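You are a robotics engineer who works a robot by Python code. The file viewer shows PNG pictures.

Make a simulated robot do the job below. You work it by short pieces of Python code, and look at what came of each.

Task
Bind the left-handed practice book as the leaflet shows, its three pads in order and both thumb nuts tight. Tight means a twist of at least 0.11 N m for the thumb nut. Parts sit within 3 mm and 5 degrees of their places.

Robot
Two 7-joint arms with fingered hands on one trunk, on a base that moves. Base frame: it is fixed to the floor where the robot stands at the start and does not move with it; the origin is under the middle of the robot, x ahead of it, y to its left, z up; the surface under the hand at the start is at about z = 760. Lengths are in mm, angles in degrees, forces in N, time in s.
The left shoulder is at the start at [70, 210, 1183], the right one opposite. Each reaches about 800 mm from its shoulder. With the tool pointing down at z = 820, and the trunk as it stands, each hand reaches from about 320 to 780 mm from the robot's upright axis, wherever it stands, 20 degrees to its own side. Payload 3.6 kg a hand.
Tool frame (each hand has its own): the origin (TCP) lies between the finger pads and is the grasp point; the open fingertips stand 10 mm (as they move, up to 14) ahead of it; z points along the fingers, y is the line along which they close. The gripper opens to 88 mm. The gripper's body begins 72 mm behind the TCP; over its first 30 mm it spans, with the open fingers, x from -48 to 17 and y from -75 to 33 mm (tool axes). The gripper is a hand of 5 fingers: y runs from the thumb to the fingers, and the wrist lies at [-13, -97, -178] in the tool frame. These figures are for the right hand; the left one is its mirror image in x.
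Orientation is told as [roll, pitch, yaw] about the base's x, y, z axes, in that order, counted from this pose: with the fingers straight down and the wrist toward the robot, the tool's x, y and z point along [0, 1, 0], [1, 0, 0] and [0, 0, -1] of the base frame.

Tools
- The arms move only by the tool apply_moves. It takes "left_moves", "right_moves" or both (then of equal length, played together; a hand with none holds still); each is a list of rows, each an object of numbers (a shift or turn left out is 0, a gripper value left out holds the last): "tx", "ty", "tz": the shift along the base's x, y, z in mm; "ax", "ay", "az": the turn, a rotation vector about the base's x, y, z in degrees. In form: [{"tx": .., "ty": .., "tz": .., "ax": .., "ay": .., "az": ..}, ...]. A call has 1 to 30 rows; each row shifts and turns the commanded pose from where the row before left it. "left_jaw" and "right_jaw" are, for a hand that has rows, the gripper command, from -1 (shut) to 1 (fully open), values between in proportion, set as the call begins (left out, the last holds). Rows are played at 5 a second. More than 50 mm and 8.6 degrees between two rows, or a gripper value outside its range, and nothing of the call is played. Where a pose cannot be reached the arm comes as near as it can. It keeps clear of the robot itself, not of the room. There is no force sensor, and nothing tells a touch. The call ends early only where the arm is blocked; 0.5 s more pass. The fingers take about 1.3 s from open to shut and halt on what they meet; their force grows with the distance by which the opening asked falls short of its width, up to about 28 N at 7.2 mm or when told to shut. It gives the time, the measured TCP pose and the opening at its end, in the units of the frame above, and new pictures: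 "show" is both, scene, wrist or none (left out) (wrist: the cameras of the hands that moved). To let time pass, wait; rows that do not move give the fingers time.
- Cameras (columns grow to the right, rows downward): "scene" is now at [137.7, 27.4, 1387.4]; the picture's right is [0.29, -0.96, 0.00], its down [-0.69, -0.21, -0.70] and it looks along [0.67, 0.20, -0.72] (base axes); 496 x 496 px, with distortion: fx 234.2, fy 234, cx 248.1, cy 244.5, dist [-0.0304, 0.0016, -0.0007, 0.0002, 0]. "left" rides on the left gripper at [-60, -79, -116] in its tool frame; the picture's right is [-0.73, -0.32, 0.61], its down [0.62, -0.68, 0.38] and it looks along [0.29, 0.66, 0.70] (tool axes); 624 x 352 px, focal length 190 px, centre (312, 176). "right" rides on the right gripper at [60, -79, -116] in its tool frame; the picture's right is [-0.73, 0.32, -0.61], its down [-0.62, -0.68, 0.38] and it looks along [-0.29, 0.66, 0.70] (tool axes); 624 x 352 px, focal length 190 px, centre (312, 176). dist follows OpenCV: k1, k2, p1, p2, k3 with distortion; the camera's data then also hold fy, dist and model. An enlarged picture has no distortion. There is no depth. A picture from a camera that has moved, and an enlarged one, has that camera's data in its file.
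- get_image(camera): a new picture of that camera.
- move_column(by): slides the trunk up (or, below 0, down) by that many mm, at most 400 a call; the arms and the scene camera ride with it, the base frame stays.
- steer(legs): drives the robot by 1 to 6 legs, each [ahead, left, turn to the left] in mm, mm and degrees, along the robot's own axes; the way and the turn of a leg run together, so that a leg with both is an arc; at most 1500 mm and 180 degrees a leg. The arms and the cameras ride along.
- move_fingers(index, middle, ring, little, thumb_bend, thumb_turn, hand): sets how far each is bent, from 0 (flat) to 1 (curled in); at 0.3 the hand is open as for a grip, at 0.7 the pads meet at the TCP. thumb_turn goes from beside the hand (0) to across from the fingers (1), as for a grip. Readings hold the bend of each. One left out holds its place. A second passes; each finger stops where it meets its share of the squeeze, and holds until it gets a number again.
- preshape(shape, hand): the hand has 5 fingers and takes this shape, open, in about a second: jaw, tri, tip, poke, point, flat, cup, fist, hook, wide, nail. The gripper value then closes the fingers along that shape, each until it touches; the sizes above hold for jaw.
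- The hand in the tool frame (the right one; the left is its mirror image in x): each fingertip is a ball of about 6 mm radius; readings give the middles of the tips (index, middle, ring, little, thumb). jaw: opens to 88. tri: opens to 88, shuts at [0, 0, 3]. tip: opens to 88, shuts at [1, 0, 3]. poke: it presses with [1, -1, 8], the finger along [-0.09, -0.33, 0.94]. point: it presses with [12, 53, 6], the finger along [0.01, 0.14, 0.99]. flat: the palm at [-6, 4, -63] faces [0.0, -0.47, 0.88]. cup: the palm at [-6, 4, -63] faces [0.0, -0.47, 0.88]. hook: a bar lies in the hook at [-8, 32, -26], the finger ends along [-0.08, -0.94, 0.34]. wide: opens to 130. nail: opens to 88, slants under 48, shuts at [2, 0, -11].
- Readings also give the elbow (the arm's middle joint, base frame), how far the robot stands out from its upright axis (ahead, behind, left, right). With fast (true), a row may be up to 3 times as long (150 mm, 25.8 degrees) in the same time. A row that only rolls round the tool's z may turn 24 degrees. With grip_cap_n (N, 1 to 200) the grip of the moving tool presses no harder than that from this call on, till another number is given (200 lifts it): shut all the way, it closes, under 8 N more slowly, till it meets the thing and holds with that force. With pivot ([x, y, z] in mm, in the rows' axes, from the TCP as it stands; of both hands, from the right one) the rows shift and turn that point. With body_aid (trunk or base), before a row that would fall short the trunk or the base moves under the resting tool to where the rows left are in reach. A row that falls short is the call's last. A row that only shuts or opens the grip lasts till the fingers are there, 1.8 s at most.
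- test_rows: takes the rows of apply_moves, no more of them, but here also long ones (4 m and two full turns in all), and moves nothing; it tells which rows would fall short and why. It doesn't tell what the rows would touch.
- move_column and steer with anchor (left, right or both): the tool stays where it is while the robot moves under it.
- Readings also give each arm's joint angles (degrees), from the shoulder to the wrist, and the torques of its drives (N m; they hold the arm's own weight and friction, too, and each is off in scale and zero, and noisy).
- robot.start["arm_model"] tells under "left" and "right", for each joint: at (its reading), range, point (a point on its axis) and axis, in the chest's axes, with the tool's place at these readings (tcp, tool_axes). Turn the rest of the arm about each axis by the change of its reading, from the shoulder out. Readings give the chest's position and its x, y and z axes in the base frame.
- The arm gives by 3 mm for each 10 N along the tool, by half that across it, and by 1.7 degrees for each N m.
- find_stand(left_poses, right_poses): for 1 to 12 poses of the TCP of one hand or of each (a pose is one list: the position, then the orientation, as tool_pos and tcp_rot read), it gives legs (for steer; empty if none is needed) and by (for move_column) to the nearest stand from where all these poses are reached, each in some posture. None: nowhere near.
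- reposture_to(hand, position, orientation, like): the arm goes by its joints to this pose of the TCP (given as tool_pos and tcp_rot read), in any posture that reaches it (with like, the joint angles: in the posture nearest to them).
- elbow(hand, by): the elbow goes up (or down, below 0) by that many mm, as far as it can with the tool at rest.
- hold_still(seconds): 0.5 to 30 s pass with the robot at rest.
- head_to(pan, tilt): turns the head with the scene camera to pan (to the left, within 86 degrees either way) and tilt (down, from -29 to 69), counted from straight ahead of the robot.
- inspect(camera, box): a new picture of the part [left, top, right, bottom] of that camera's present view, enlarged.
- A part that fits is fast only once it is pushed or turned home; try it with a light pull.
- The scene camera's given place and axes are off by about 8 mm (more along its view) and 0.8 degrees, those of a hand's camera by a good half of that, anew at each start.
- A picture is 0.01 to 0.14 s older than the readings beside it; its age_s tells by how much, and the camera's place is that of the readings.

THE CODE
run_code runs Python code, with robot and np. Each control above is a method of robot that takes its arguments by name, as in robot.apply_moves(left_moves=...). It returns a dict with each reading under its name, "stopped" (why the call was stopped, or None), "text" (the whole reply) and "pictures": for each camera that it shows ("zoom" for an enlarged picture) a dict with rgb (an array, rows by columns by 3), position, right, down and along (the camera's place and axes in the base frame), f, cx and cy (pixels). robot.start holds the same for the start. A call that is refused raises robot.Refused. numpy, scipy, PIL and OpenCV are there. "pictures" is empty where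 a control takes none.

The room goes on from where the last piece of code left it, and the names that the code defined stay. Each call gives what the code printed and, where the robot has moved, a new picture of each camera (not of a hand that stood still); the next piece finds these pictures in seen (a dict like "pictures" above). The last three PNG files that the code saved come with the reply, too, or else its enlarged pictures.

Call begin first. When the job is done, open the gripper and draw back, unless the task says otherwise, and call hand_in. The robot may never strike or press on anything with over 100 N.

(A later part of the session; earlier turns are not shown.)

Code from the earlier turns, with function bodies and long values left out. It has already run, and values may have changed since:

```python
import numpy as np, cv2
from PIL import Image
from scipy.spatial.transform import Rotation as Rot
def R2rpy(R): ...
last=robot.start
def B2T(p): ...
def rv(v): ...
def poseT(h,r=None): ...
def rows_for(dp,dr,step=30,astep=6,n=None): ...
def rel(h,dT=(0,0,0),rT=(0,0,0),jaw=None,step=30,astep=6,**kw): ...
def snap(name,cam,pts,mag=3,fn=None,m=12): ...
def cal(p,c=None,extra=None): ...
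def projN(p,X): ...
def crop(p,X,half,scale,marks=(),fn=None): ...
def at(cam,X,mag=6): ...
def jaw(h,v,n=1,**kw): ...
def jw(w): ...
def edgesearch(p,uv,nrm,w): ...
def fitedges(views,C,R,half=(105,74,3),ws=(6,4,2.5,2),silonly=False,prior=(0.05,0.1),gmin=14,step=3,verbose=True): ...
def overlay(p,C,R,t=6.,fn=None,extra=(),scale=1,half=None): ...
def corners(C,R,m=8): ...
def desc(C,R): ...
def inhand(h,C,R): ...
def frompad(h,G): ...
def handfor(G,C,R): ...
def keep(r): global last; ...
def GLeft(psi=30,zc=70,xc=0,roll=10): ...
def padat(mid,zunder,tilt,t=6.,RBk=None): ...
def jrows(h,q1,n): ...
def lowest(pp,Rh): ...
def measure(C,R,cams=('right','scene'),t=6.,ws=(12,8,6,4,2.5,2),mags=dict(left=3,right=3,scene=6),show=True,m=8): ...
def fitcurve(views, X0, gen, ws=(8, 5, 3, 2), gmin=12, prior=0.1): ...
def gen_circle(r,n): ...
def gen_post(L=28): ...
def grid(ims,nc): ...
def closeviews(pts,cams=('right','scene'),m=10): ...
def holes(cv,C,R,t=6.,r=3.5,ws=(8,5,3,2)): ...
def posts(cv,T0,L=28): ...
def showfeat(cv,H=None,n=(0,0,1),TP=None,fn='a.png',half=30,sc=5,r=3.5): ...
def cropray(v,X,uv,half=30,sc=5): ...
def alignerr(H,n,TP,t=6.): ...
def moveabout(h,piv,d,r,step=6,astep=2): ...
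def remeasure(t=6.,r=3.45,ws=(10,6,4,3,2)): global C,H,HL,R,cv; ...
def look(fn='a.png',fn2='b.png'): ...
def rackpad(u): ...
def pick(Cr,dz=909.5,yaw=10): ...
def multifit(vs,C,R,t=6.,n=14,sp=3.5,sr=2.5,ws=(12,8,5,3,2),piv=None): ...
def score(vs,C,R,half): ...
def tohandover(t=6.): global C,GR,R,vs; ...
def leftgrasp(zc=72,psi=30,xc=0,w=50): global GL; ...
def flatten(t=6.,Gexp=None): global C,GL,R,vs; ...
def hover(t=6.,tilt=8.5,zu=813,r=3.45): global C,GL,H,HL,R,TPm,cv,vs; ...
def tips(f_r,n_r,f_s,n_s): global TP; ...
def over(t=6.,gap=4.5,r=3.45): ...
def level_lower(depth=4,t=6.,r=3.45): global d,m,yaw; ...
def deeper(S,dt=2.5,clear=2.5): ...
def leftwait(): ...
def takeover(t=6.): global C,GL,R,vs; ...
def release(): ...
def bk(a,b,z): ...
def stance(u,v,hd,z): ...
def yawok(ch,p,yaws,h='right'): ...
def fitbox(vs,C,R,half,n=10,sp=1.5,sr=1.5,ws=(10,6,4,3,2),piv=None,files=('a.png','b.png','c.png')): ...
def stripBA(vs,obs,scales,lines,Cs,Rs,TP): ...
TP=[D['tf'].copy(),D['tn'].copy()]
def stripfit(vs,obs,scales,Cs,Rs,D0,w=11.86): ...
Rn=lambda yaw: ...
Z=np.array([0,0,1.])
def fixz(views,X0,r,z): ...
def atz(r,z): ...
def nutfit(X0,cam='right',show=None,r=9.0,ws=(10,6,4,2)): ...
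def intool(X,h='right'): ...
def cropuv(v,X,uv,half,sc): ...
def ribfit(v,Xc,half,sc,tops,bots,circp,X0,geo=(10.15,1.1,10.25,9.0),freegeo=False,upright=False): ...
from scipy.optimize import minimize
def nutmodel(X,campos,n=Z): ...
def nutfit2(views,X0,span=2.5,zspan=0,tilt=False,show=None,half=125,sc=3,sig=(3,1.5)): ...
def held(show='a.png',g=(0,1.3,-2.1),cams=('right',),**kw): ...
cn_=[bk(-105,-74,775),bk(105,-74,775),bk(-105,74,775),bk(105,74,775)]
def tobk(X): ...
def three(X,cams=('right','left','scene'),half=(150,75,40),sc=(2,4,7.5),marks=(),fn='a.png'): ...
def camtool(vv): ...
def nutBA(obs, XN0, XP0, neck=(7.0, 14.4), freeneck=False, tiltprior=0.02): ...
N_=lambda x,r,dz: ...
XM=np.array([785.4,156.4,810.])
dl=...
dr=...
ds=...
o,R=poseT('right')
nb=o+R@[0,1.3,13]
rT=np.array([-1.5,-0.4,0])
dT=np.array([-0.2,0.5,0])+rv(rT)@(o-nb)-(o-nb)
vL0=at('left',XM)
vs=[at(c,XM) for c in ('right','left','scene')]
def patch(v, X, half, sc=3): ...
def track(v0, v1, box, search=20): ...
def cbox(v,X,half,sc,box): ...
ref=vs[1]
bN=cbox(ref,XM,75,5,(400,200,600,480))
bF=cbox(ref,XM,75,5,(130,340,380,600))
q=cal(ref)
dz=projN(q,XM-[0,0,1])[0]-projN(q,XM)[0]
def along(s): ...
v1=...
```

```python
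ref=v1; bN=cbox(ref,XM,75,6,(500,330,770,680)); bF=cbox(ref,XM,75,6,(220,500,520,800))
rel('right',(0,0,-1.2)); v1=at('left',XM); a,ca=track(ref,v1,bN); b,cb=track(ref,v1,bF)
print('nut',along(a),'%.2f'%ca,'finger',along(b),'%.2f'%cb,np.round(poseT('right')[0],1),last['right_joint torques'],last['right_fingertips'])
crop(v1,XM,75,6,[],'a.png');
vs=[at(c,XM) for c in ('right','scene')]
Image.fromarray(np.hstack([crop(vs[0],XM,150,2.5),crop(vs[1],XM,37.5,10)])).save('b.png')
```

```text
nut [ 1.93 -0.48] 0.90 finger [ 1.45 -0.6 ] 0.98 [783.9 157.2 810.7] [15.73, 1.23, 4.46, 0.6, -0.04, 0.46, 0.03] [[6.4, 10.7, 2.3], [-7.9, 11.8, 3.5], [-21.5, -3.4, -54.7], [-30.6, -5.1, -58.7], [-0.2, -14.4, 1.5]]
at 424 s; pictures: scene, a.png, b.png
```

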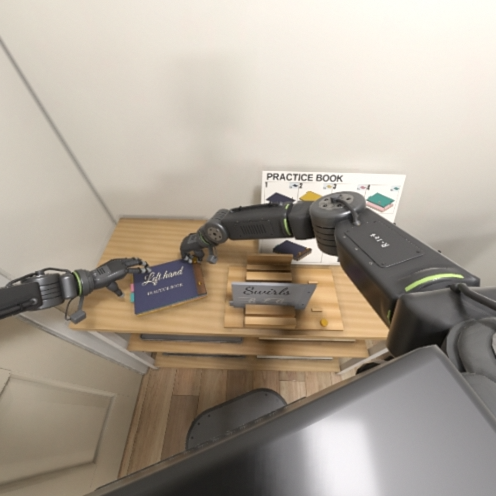

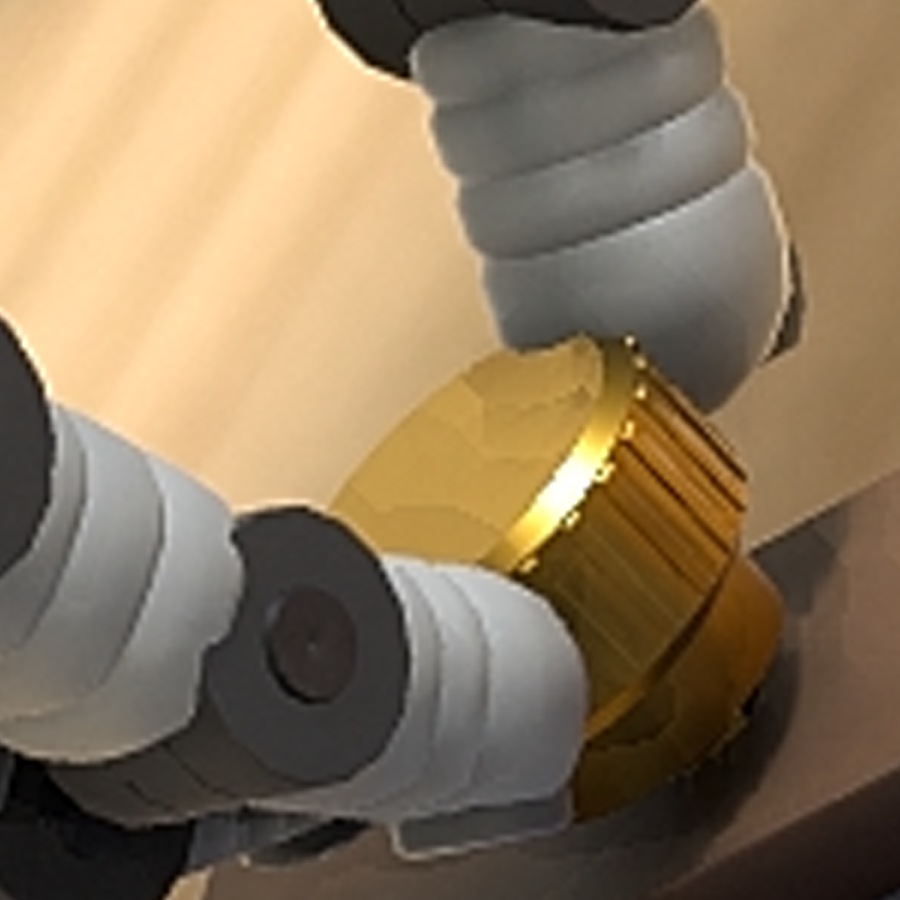

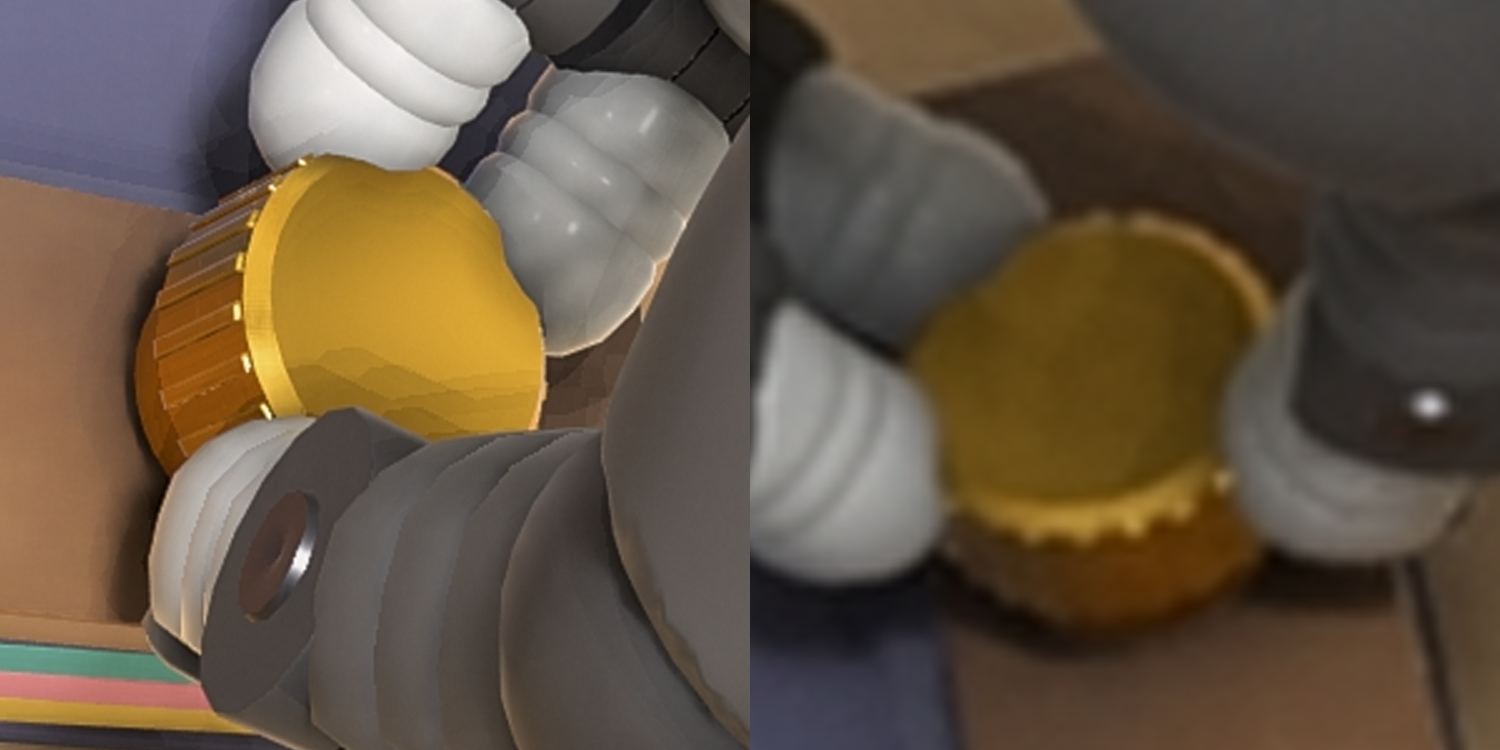

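```python
ref=v1; bN=cbox(ref,XM,75,6,(520,350,770,640)); bF=cbox(ref,XM,75,6,(230,520,530,820))
for i in range(3):
    rel('right',(0,0,-1.2)); v1=at('left',XM); a,ca=track(ref,v1,bN); b,cb=track(ref,v1,bF)
    print(i,'nut',along(a),'%.2f'%ca,'finger',along(b),'%.2f'%cb,np.round(poseT('right')[0],1),last['right_joint torques'])
    if along(a)[0]<1.2*(i+1)-0.8: break
crop(v1,XM-[0,0,5],75,6,[],'a.png');
vs=[at(c,XM) for c in ('right','scene')]
Image.fromarray(np.hstack([crop(vs[0],XM,150,2.5),crop(vs[1],XM,37.5,10)])).save('b.png')
```

```text
0 nut [-0.02  0.04] 0.97 finger [0.17 0.08] 0.98 [784.  157.1 810.4] [14.18, 1.66, 4.29, -0.25, 0.01, 0.34, 0.01]
at 425 s; pictures: scene, a.png, b.png
```

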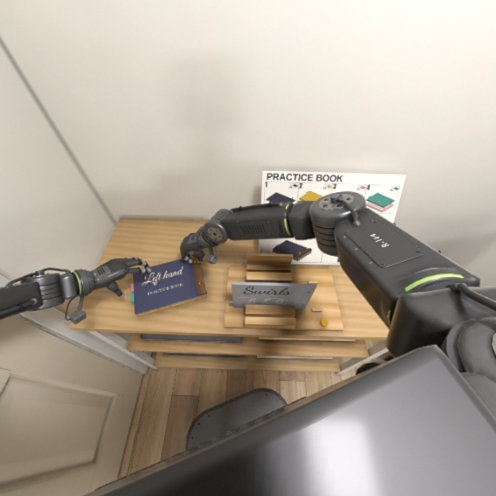

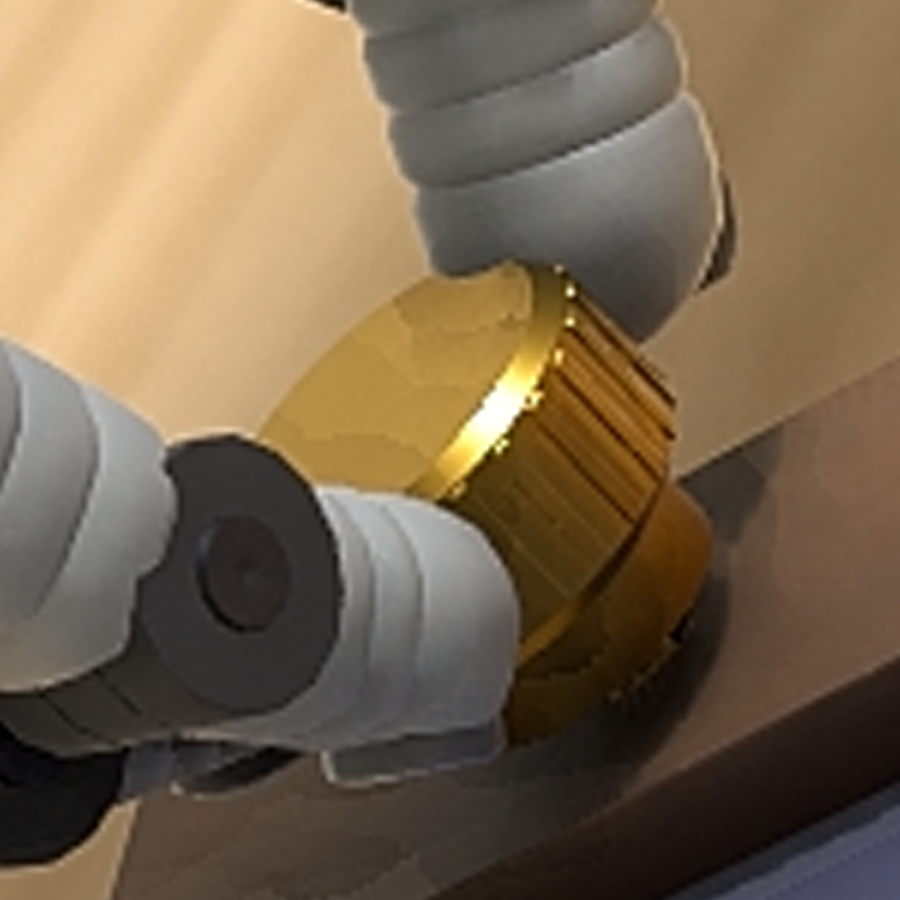

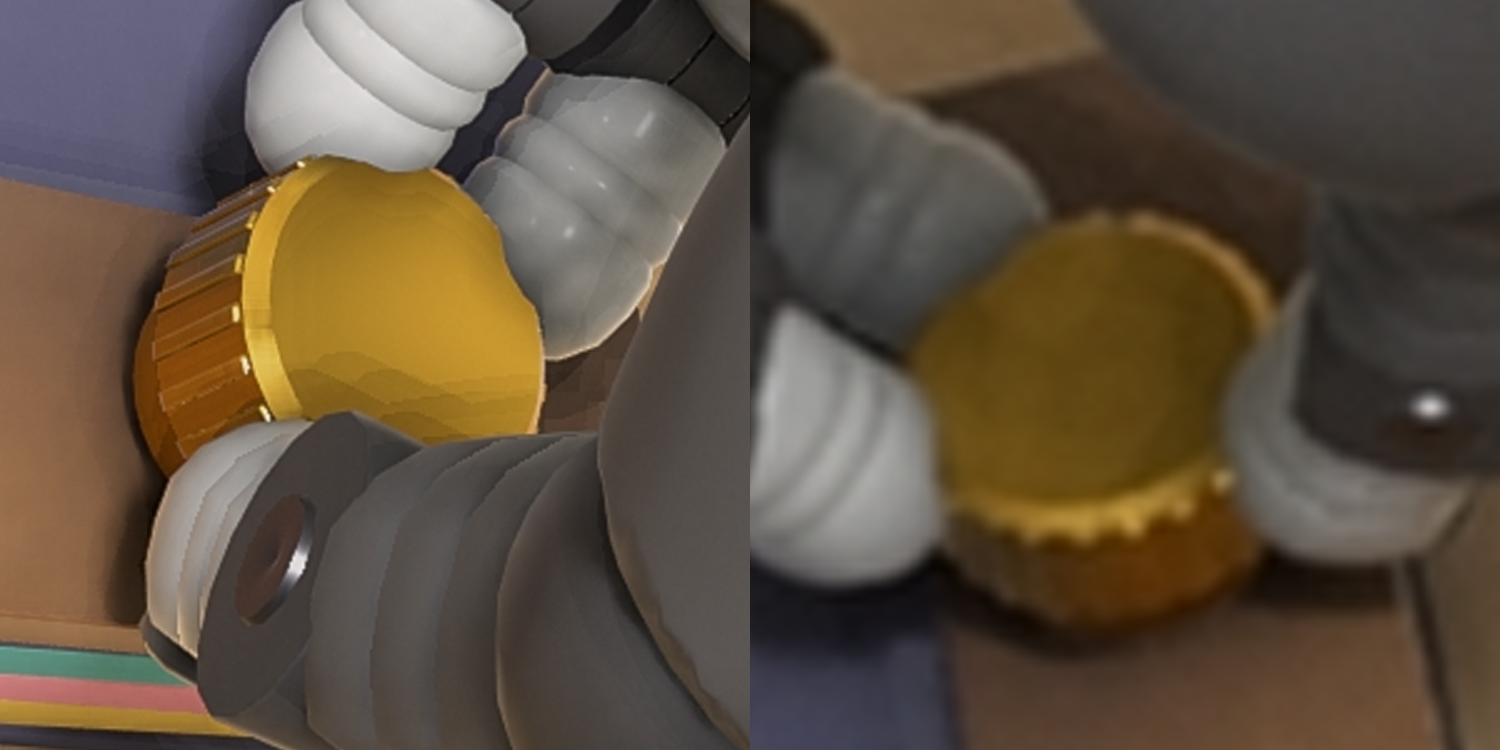

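```python
XW=np.array([785.4,156.4,800.])
bookref=snap('bk','left',np.array([TP[1],bk(105,-74,775),bk(60,-74,775)]),5)
u0,v0_=projN(cal(bookref),TP[1]-[0,0,6])[0]; bP=(u0-25,v0_-25,u0+25,v0_+25)
def bookshift():
    b=snap('t','left',np.array([TP[1],bk(105,-74,775),bk(60,-74,775)]),5); s,c=track(bookref,b,bP); return np.round(s/ (bookref['f']/280),2),round(float(c),2)
def info():
    o,R=poseT('right'); print('tcp',np.round(o,1),np.round(R2rpy(R),1),'w',last['right_grip_width'],'q',np.round(last['right_joint angles']),'tq',last['right_joint torques'],'el',np.round(B2T(np.array(last['right_elbow']))))
def pics(X=None,fn='a.png'):
    X=XW if X is None else X
    vs=[at(c,X) for c in ('right','left','scene')]
    Image.fromarray(np.hstack([crop(vs[0],X+[0,0,4],150,2),crop(vs[1],X,75,4),crop(vs[2],X,40,7.5)])).save(fn); return vs
rel('right',(0,0,-0.3),(0,0,-45),astep=4); info(); print(bookshift()); vs=pics()
```

```text
tcp [783.5 157.2 810.7] [-2.2 -1.7 35.2] w 14.6 q [ 59.  19. -93.  76.  25. -52.  67.] tq [13.92, -0.22, 4.73, 2.26, -0.33, -0.02, 0.07] el [ 648. -176. 1093.]
(array([ 0.36, -0.29]), 0.7)
at 428 s; pictures: scene, right, a.png
```

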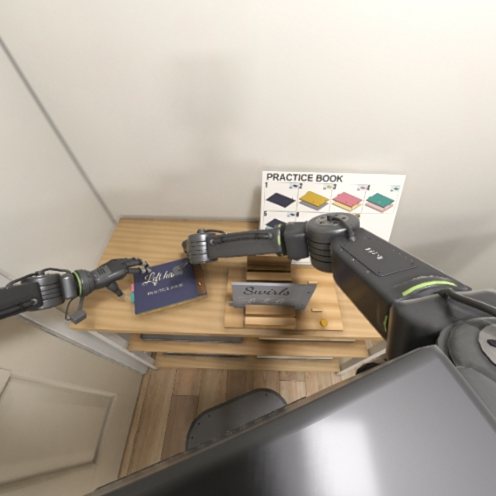

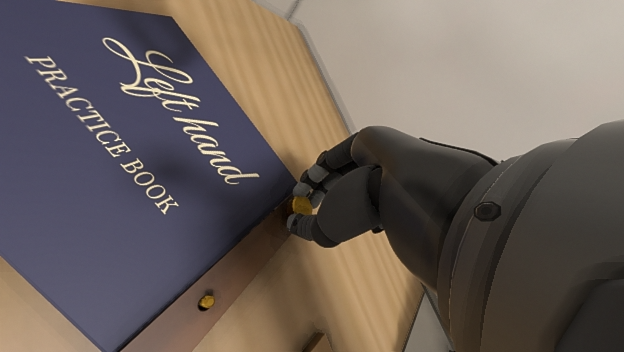

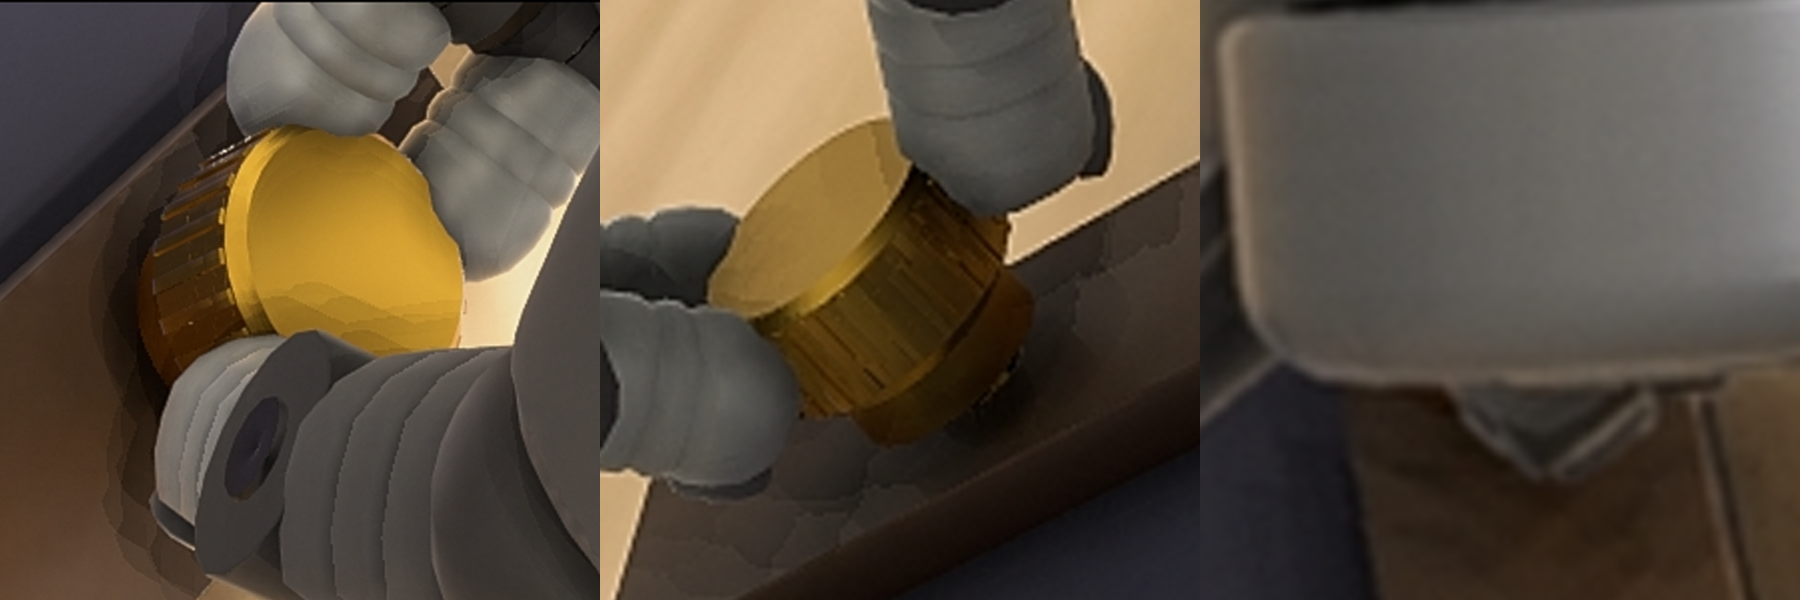

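```python
rel('right',(0,0,-0.3),(0,0,-55),astep=4); info(); print(bookshift()); vs=pics(fn='a.png')
jaw('right',jw(32),n=3); info(); vs=pics(fn='b.png')
```

```text
tcp [783.8 157.9 810.3] [ -2.   -1.5 -19.8] w 14.7 q [  64.   -0. -100.   55.   35.  -81.  113.] tq [15.26, -2.54, 3.92, 1.71, -0.45, 0.01, 0.13] el [ 628.  -76. 1105.]
(array([ 0.38, -0.46]), 0.75)
tcp [784.  157.7 810.2] [ -2.   -1.5 -19.8] w 32.2 q [  64.    0. -100.   55.   35.  -81.  113.] tq [15.23, -1.21, 3.44, 1.32, -0.4, -0.35, 0.12] el [ 624.  -77. 1105.]
at 433 s; pictures: scene, right, a.png, b.png
```

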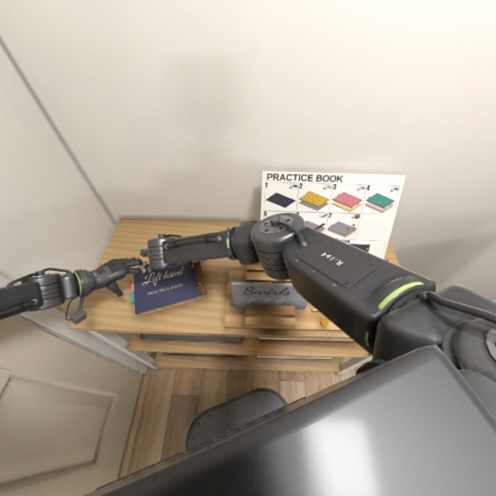

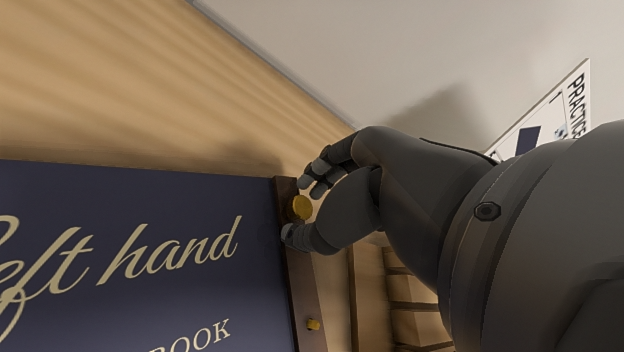

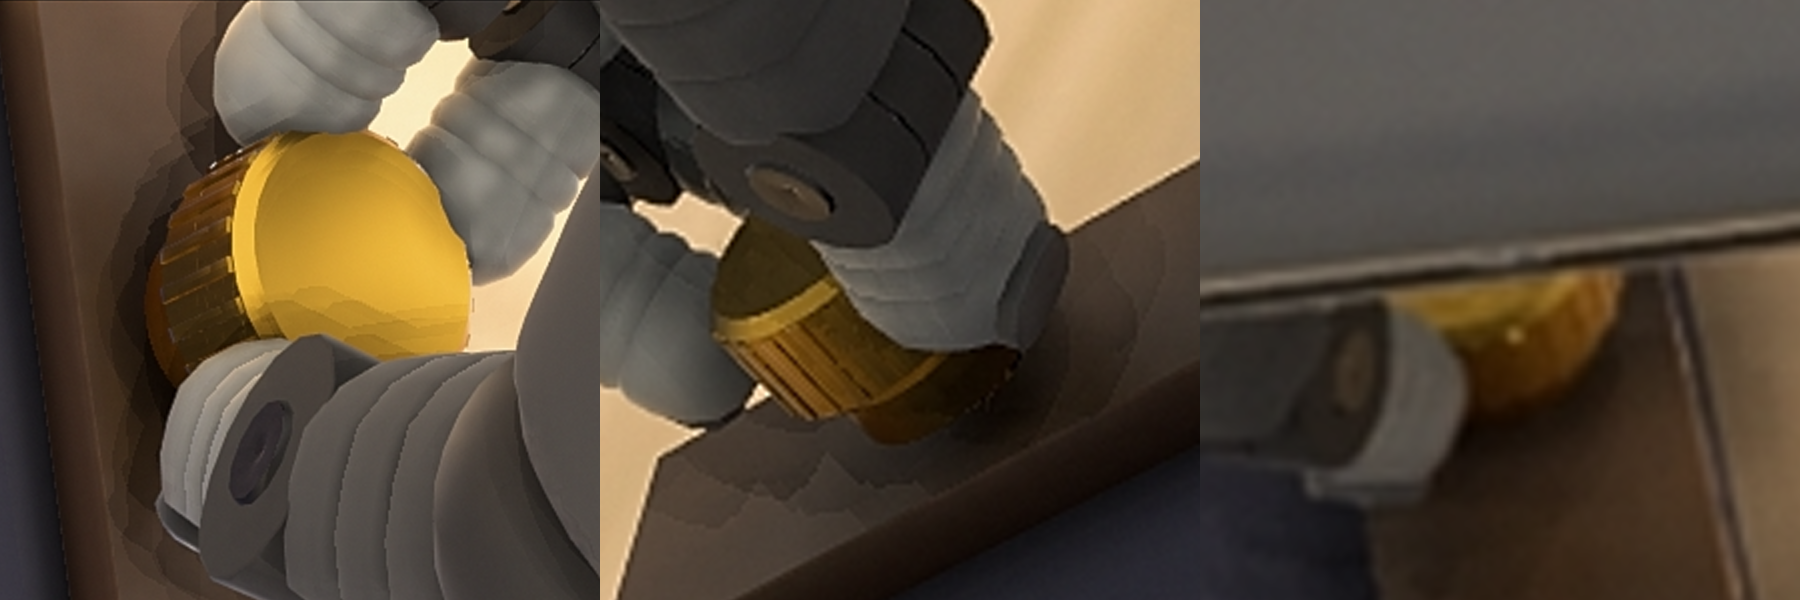

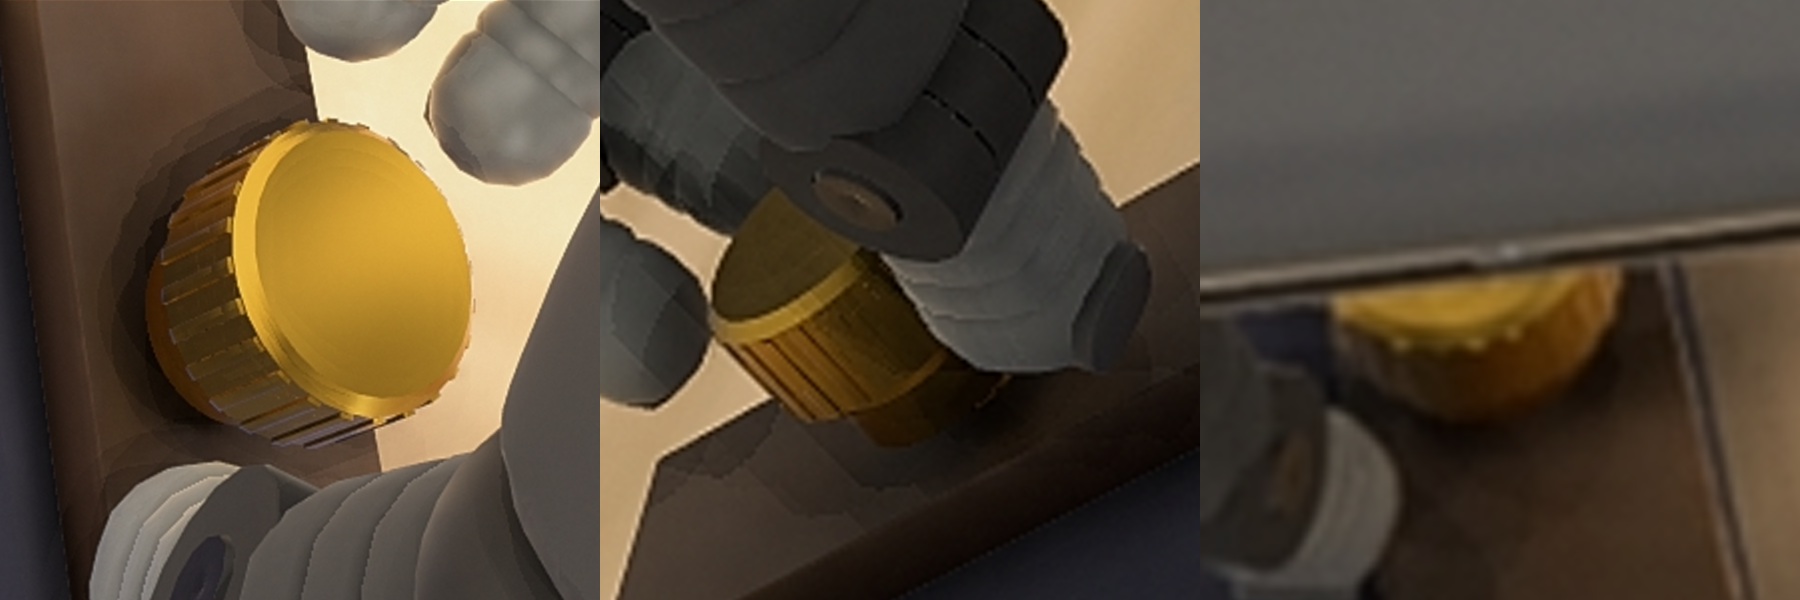

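```python
o,R=poseT('right'); 
def turnto(yaw,dT=(0,0,0),astep=8,h='right'):
    o,R=poseT(h); dr=np.degrees(Rot.from_matrix(Rn(yaw)@R.T).as_rotvec()); return rel(h,dT,dr,astep=astep)
turnto(40,(0,0,0.8)); info()
vL=at('left',XW); vR=at('right',XW+[0,0,5])
xl,s=nutfit2(vL,[785.4,157,809],span=3,zspan=2,sig=(2,1),show='a.png',half=70,sc=6); print('left',xl,s)
xr,s=nutfit2(vR,[785.4,157,809],span=4,zspan=2,show='b.png'); print('right',xr,s,intool(xr[:3]),(xr[:3]-camtool(vR)[0])@camtool(vR)[1])
xb,s=nutfit2([vL,vR],(xl[:3]+xr[:3])/2,span=1.5,zspan=2); print(xb,s)
```

```text
tcp [785.4 156.1 812. ] [ 0.1 -0.3 40.1] w 32.2 q [  72.   18. -112.   75.   36.  -40.   74.] tq [15.42, 0.57, 4.33, 0.6, -0.22, 0.22, 0.04] el [ 669. -162. 1143.]
left [785.923 156.605 808.945   0.      0.   ] 0.6270028347950477
right [785.763 158.271 811.919   0.      0.   ] 0.7126680470793211 [1.429 1.679 0.093] [ 1.374  0.443 -1.026]
[787.496 158.477 809.412   0.      0.   ] 0.5311328518795569
at 436 s; pictures: scene, right, a.png, b.png
```

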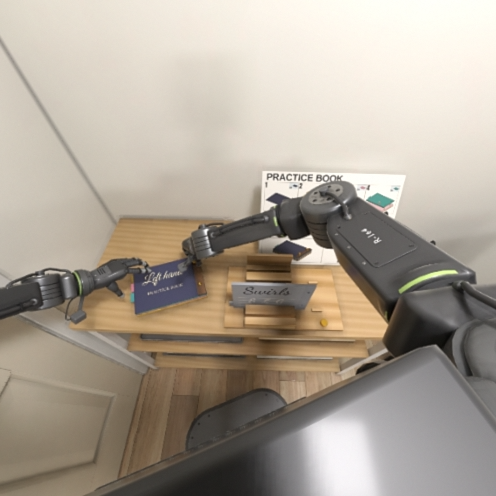

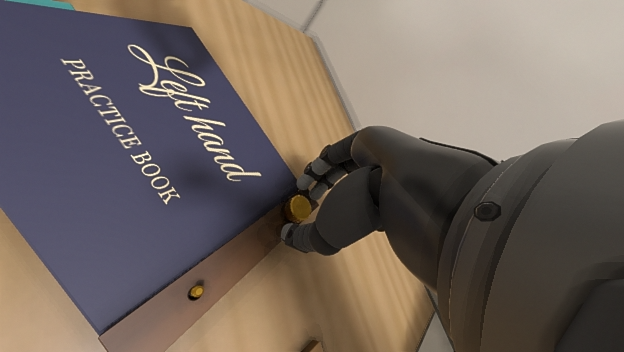

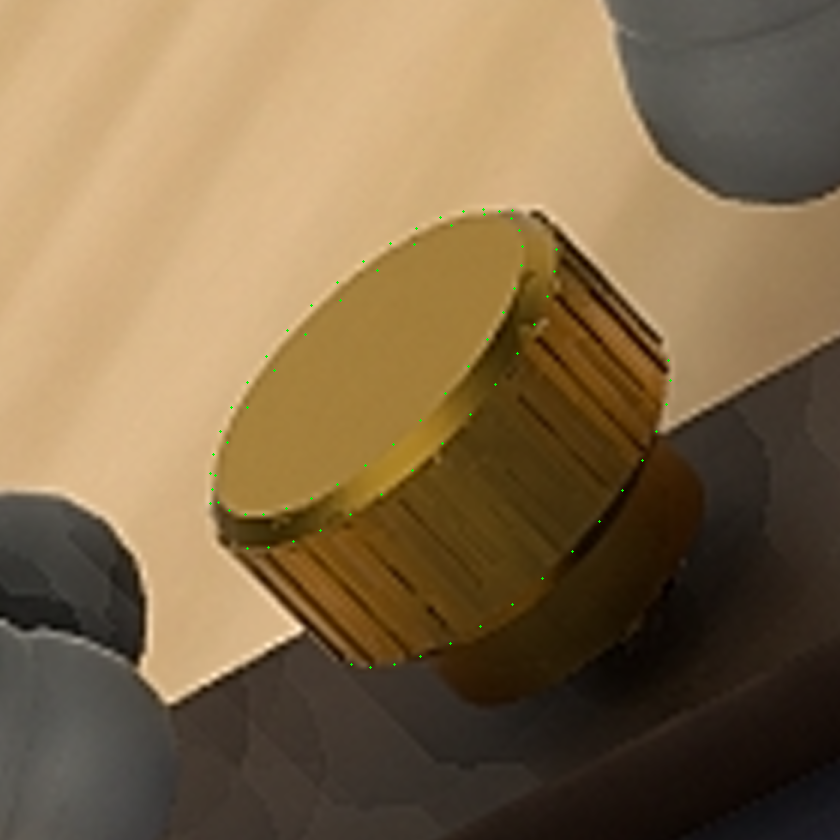

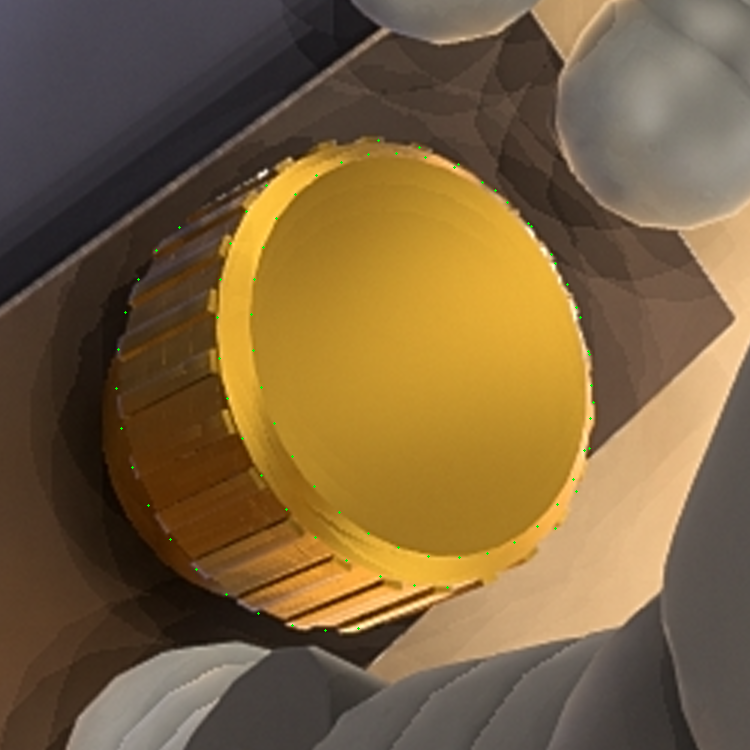

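```python
LREF=vL; XL=xl[:3].copy(); GC=np.array([0.2,1.8,-1.8]); HIST=[(100,XL.copy())]
def leftfix(X):
    v=at('left',X)
    for k in ('position','right','down','along'): v[k]=LREF[k]
    return v
def nutleft(show=None):
    global XL
    v=leftfix(XL-[0,0,8]); q=cal(v); d=XL-q['position']; d[2]=0; d/=np.linalg.norm(d); s=np.cross(Z,d)
    im=cv2.GaussianBlur(v['rgb'].astype(np.float32),(0,0),1.0); gx,gy=cv2.Sobel(im,cv2.CV_32F,1,0)/8,cv2.Sobel(im,cv2.CV_32F,0,1)/8
    def sc(y):
        P,T=nutmodel(XL+y[0]*s+y[1]*Z,q['position']); uv=projN(q,P); t=projN(q,P+0.1*T)-uv; t/=np.linalg.norm(t,axis=1)[:,None]; m=uv.astype(np.float32)[None]
        g=np.linalg.norm(-cv2.remap(gx,m,None,cv2.INTER_LINEAR)[0]*t[:,1:2]+cv2.remap(gy,m,None,cv2.INTER_LINEAR)[0]*t[:,0:1],axis=1); return -np.mean(g/(g+10))
    c=min(((sc([a,b]),a,b) for a in np.arange(-2.5,2.6,0.25) for b in np.arange(-2.5,1.6,0.2)))
    r=minimize(sc,c[1:],method='Nelder-Mead',options=dict(initial_simplex=np.array(c[1:])+np.array([[0,0],[.15,0],[0,.15]]),xatol=0.01,fatol=1e-5))
    XL=XL+r.x[0]*s+r.x[1]*Z
    if show: crop(v,XL-[0,0,8],70,6,[nutmodel(XL,q['position'])[0]],show)
    return XL.copy(),-r.fun
def nutright(show=None):
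    v=at('right',poseT('right')[0]); o,R=camtool(v); x,s=nutfit2(v,o+R@GC,span=3,zspan=2,show=show); g=(x[:3]-o)@R
    return g,R,s
def centre(tol=0.7,show=None):
    g,R,s=nutright(show); d=g-GC
    if s>0.5 and np.linalg.norm(d)>tol and np.linalg.norm(d)<6: rel('right',R@d)
    return np.round(d,1),round(s,2)
TOT=100
def stroke(y0=100,y1=-12,cap=10,pitch=1.0,press=0.4,astep=6,op=31):
    global TOT
    turnto(y0); d=centre()
    jaw('right',-1,n=3,grip_cap_n=cap); w=last['right_grip_width']
    rel('right',(0,0,-press-pitch*(y0-y1)/360),(0,0,y1-y0),astep=astep); TOT+=y0-y1
    yaw=R2rpy(poseT('right')[1])
    jaw('right',jw(op),n=2)
    turnto(40,(0,0,press)); X,s=nutleft('a.png'); HIST.append((TOT,X))
    print('tot',TOT,'cent',d,'w',w,'end',np.round(yaw,1),'nut',np.round(X,2),'%.2f'%s,'book',bookshift(),'t',last['time'])
print(nutleft())
stroke(); stroke(); info()
```

```text
(array([785.922, 156.602, 808.929]), np.float64(0.6290616057083281))
tot 212 cent (array([ 0.3, -1.2,  1.1]), np.float64(0.71)) w 13.8 end [  0.3   0.1 -12.1] nut [785.   155.45 809.13] 0.63 book (array([ 1.2 , -1.46]), 0.95) t 448.2
tot 324 cent (array([ 0.3, -1.4,  2.5]), np.float64(0.71)) w 13.9 end [  0.4   0.1 -11.9] nut [783.42 153.48 809.13] 0.61 book (array([ 2.87, -2.94]), 0.89) t 460.3
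tcp [785.  154.3 810. ] [-0.4 -0.2 40. ] w 30.4 q [  70.   19. -109.   76.   35.  -41.   72.] tq [15.68, 0.6, 4.64, 0.55, -0.26, 0.25, 0.06] el [ 666. -171. 1132.]
at 460 s; pictures: scene, a.png
```

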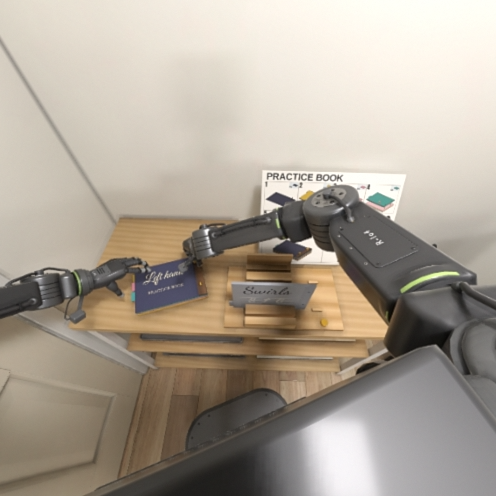

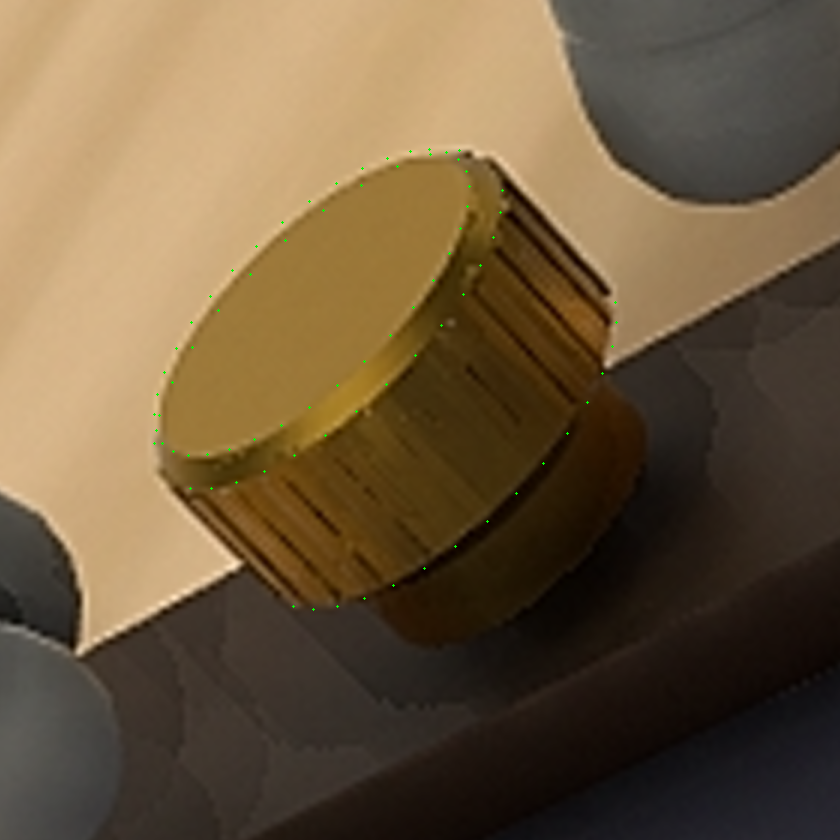

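```python
G_=[]
for yw in (40,-12,40,100):
    turnto(yw); g,R,s=nutright(); G_.append((g,R)); print(yw,np.round(g,2),round(s,2))
A_=np.vstack([np.hstack([np.eye(2),R.T[:2,:2]]) for g,R in G_]); b_=np.concatenate([g[:2] for g,R in G_])
sol=np.linalg.lstsq(A_,b_,rcond=None)[0]; print('axis in cam-tool frame',sol[:2],'nut-axis',sol[2:],A_@sol-b_)
vb_=snap('t','left',np.array([TP[0]+[0,0,10],TP[1],bk(105,-74,775),bk(105,74,775)]),6,'a.png')
vz=snap('z','scene',np.array(cn_),6,'c.png')
```

```text
40 [-0.05 -1.1  -2.01] 0.65
-12 [-0.59  1.23 -1.29] 0.69
40 [-0.28 -0.69 -2.1 ] 0.67
100 [ 1.16 -0.51 -1.6 ] 0.71
axis in cam-tool frame [0.867 0.702] nut-axis [-0.25  -1.605] [-0.151  0.584 -0.16  -0.428  0.076  0.171  0.235 -0.327]
at 467 s; pictures: scene, right, a.png, c.png
```

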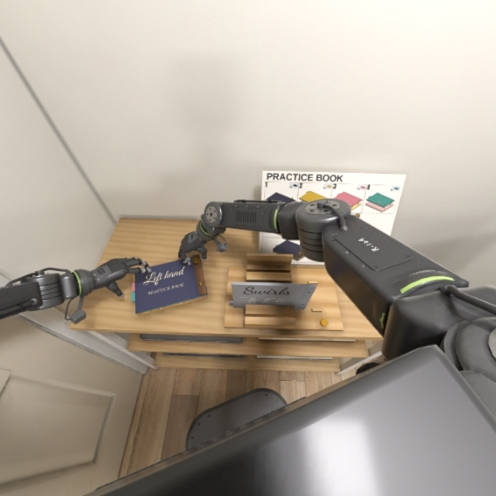

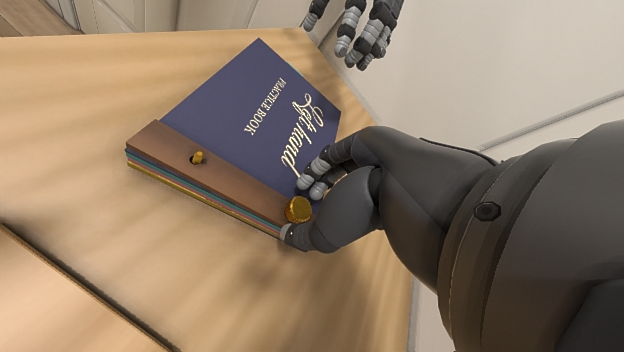

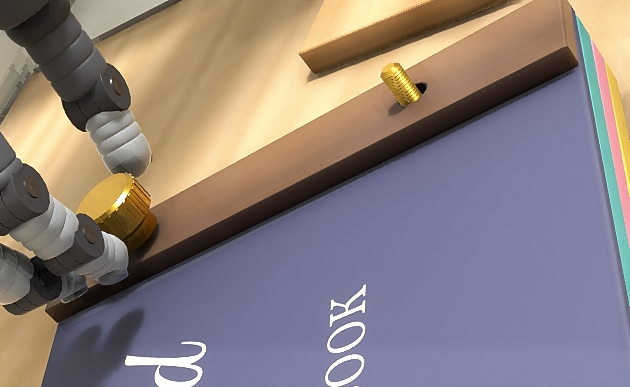

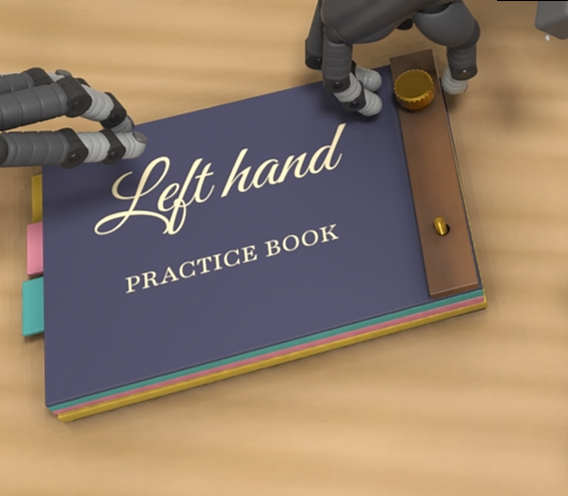

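```python
GC=np.array([0.85,0.6,-1.8])
PN=TP[1].copy()
def postleft():
    global PN
    v=leftfix(PN-[0,0,6]); q=cal(v); z0=PN[2]
    im=cv2.GaussianBlur(v['rgb'].astype(np.float32),(0,0),1.0); gx,gy=cv2.Sobel(im,cv2.CV_32F,1,0)/8,cv2.Sobel(im,cv2.CV_32F,0,1)/8
    gp=gen_post(10)
    def sc(y):
        X=PN+[y[0],y[1],0]; Lp,T=gp(X,q); P=X+Lp; uv=projN(q,P); t=projN(q,P+0.1*T)-uv; t/=np.linalg.norm(t,axis=1)[:,None]; m=uv.astype(np.float32)[None]
        g=np.linalg.norm(-cv2.remap(gx,m,None,cv2.INTER_LINEAR)[0]*t[:,1:2]+cv2.remap(gy,m,None,cv2.INTER_LINEAR)[0]*t[:,0:1],axis=1); return -np.mean(g/(g+10))
    c=min(((sc([a,b]),a,b) for a in np.arange(-6,6.1,0.4) for b in np.arange(-6,6.1,0.4)))
    r=minimize(sc,c[1:],method='Nelder-Mead',options=dict(initial_simplex=np.array(c[1:])+np.array([[0,0],[.2,0],[0,.2]]),xatol=0.01,fatol=1e-5))
    PN=PN+[r.x[0],r.x[1],0]; return PN.copy(),-r.fun
def nutheight():
    p,s=postleft(); o=cal(LREF)['position']; d=XL-o
    f=lambda t: np.linalg.norm((o+t*d-p)[:2])-80
    from scipy.optimize import brentq
    t=brentq(f,0.93,1.07); return np.round(o+t*d,2),np.round(p,2),round(s,2)
turnto(40); print(nutleft(),nutheight())
stroke(); print(nutheight())
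```

```text
(array([783.399, 153.453, 809.288]), np.float64(0.6168649794513018)) (array([784.44, 152.6 , 808.71]), array([707.7 , 130.01, 802.24]), np.float64(0.63))
tot 436 cent (array([ 0.8, -1.2, -0.4]), np.float64(0.73)) w 11.2 end [  0.1   0.2 -11.9] nut [783.63 153.73 809.03] 0.63 book (array([ 2.58, -2.86]), 0.88) t 481.3
(array([784.54, 152.98, 808.52]), array([707.82, 130.3 , 802.24]), np.float64(0.63))
at 481 s; pictures: scene, right, a.png
```

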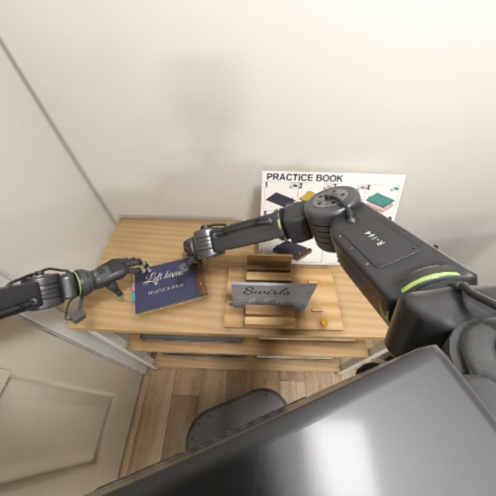

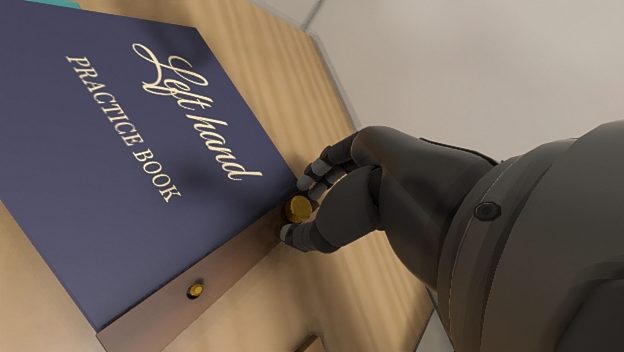

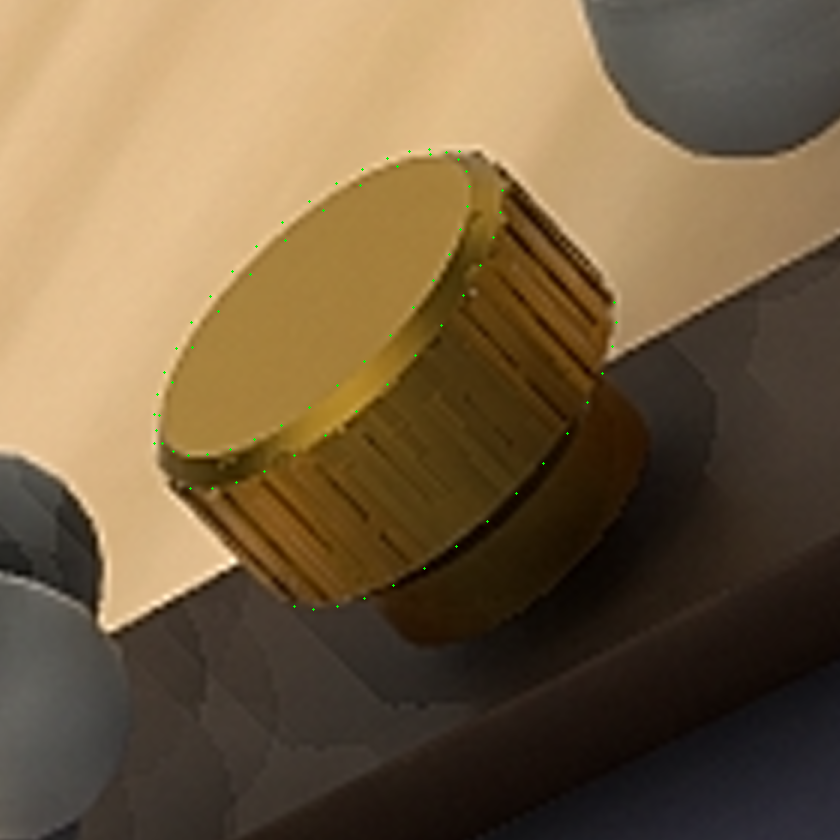

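```python
import time as _t
t_0=_t.time()
for i in range(5):
    stroke(pitch=0.8,astep=8); print('   ',nutheight())
print(_t.time()-t_0); info()
```

```text
tot 548 cent (array([ 0.3, -0.1,  1.1]), np.float64(0.71)) w 11.3 end [  0.    0.2 -11.8] nut [784.45 154.74 808.31] 0.61 book (array([ 2.05, -1.81]), 0.92) t 493.1
    (array([784.38, 154.79, 808.35]), array([707.77, 131.76, 802.24]), np.float64(0.62))
tot 660 cent (array([-0.8,  2.1,  0.4]), np.float64(0.72)) w 13.3 end [  0.4  -0.1 -12.2] nut [784.12 154.33 808.2 ] 0.62 book (array([ 2.19, -2.06]), 0.9) t 504.5
    (array([784.57, 153.97, 807.95]), array([707.87, 131.24, 802.24]), np.float64(0.62))
tot 772 cent (array([-0.2, -0.6,  2.5]), np.float64(0.72)) w 11.2 end [  0.2   0.1 -12.2] nut [784.29 154.54 807.93] 0.62 book (array([ 2.13, -1.96]), 0.91) t 516.2
    (array([784.51, 154.36, 807.8 ]), array([707.87, 131.41, 802.24]), np.float64(0.65))
tot 884 cent (array([ 0.1, -0. , -0. ]), np.float64(0.71)) w 13.2 end [ -0.2  -0.2 -11.9] nut [785.63 156.19 806.77] 0.63 book (array([ 1.41, -0.18]), 0.93) t 529.0
    (array([784.34, 157.21, 807.48]), array([707.81, 133.93, 802.24]), np.float64(0.63))
tot 996 cent (array([-0.5,  2.4,  1.1]), np.float64(0.73)) w 11.3 end [ -0.1   0.  -11.9] nut [785.85 156.47 806.54] 0.64 book (array([1.06, 0.04]), 0.94) t 540.9
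    (array([784.72, 157.37, 807.17]), array([708.26, 133.84, 802.24]), np.float64(0.66))
207.4708662033081
tcp [785.9 156.8 808.7] [ 0.  -0.2 39.8] w 31.4 q [  72.   18. -112.   75.   36.  -40.   74.] tq [15.27, -0.16, 4.3, 0.98, -0.18, 0.08, 0.04] el [ 666. -162. 1139.]
at 541 s; pictures: scene, right, a.png
```

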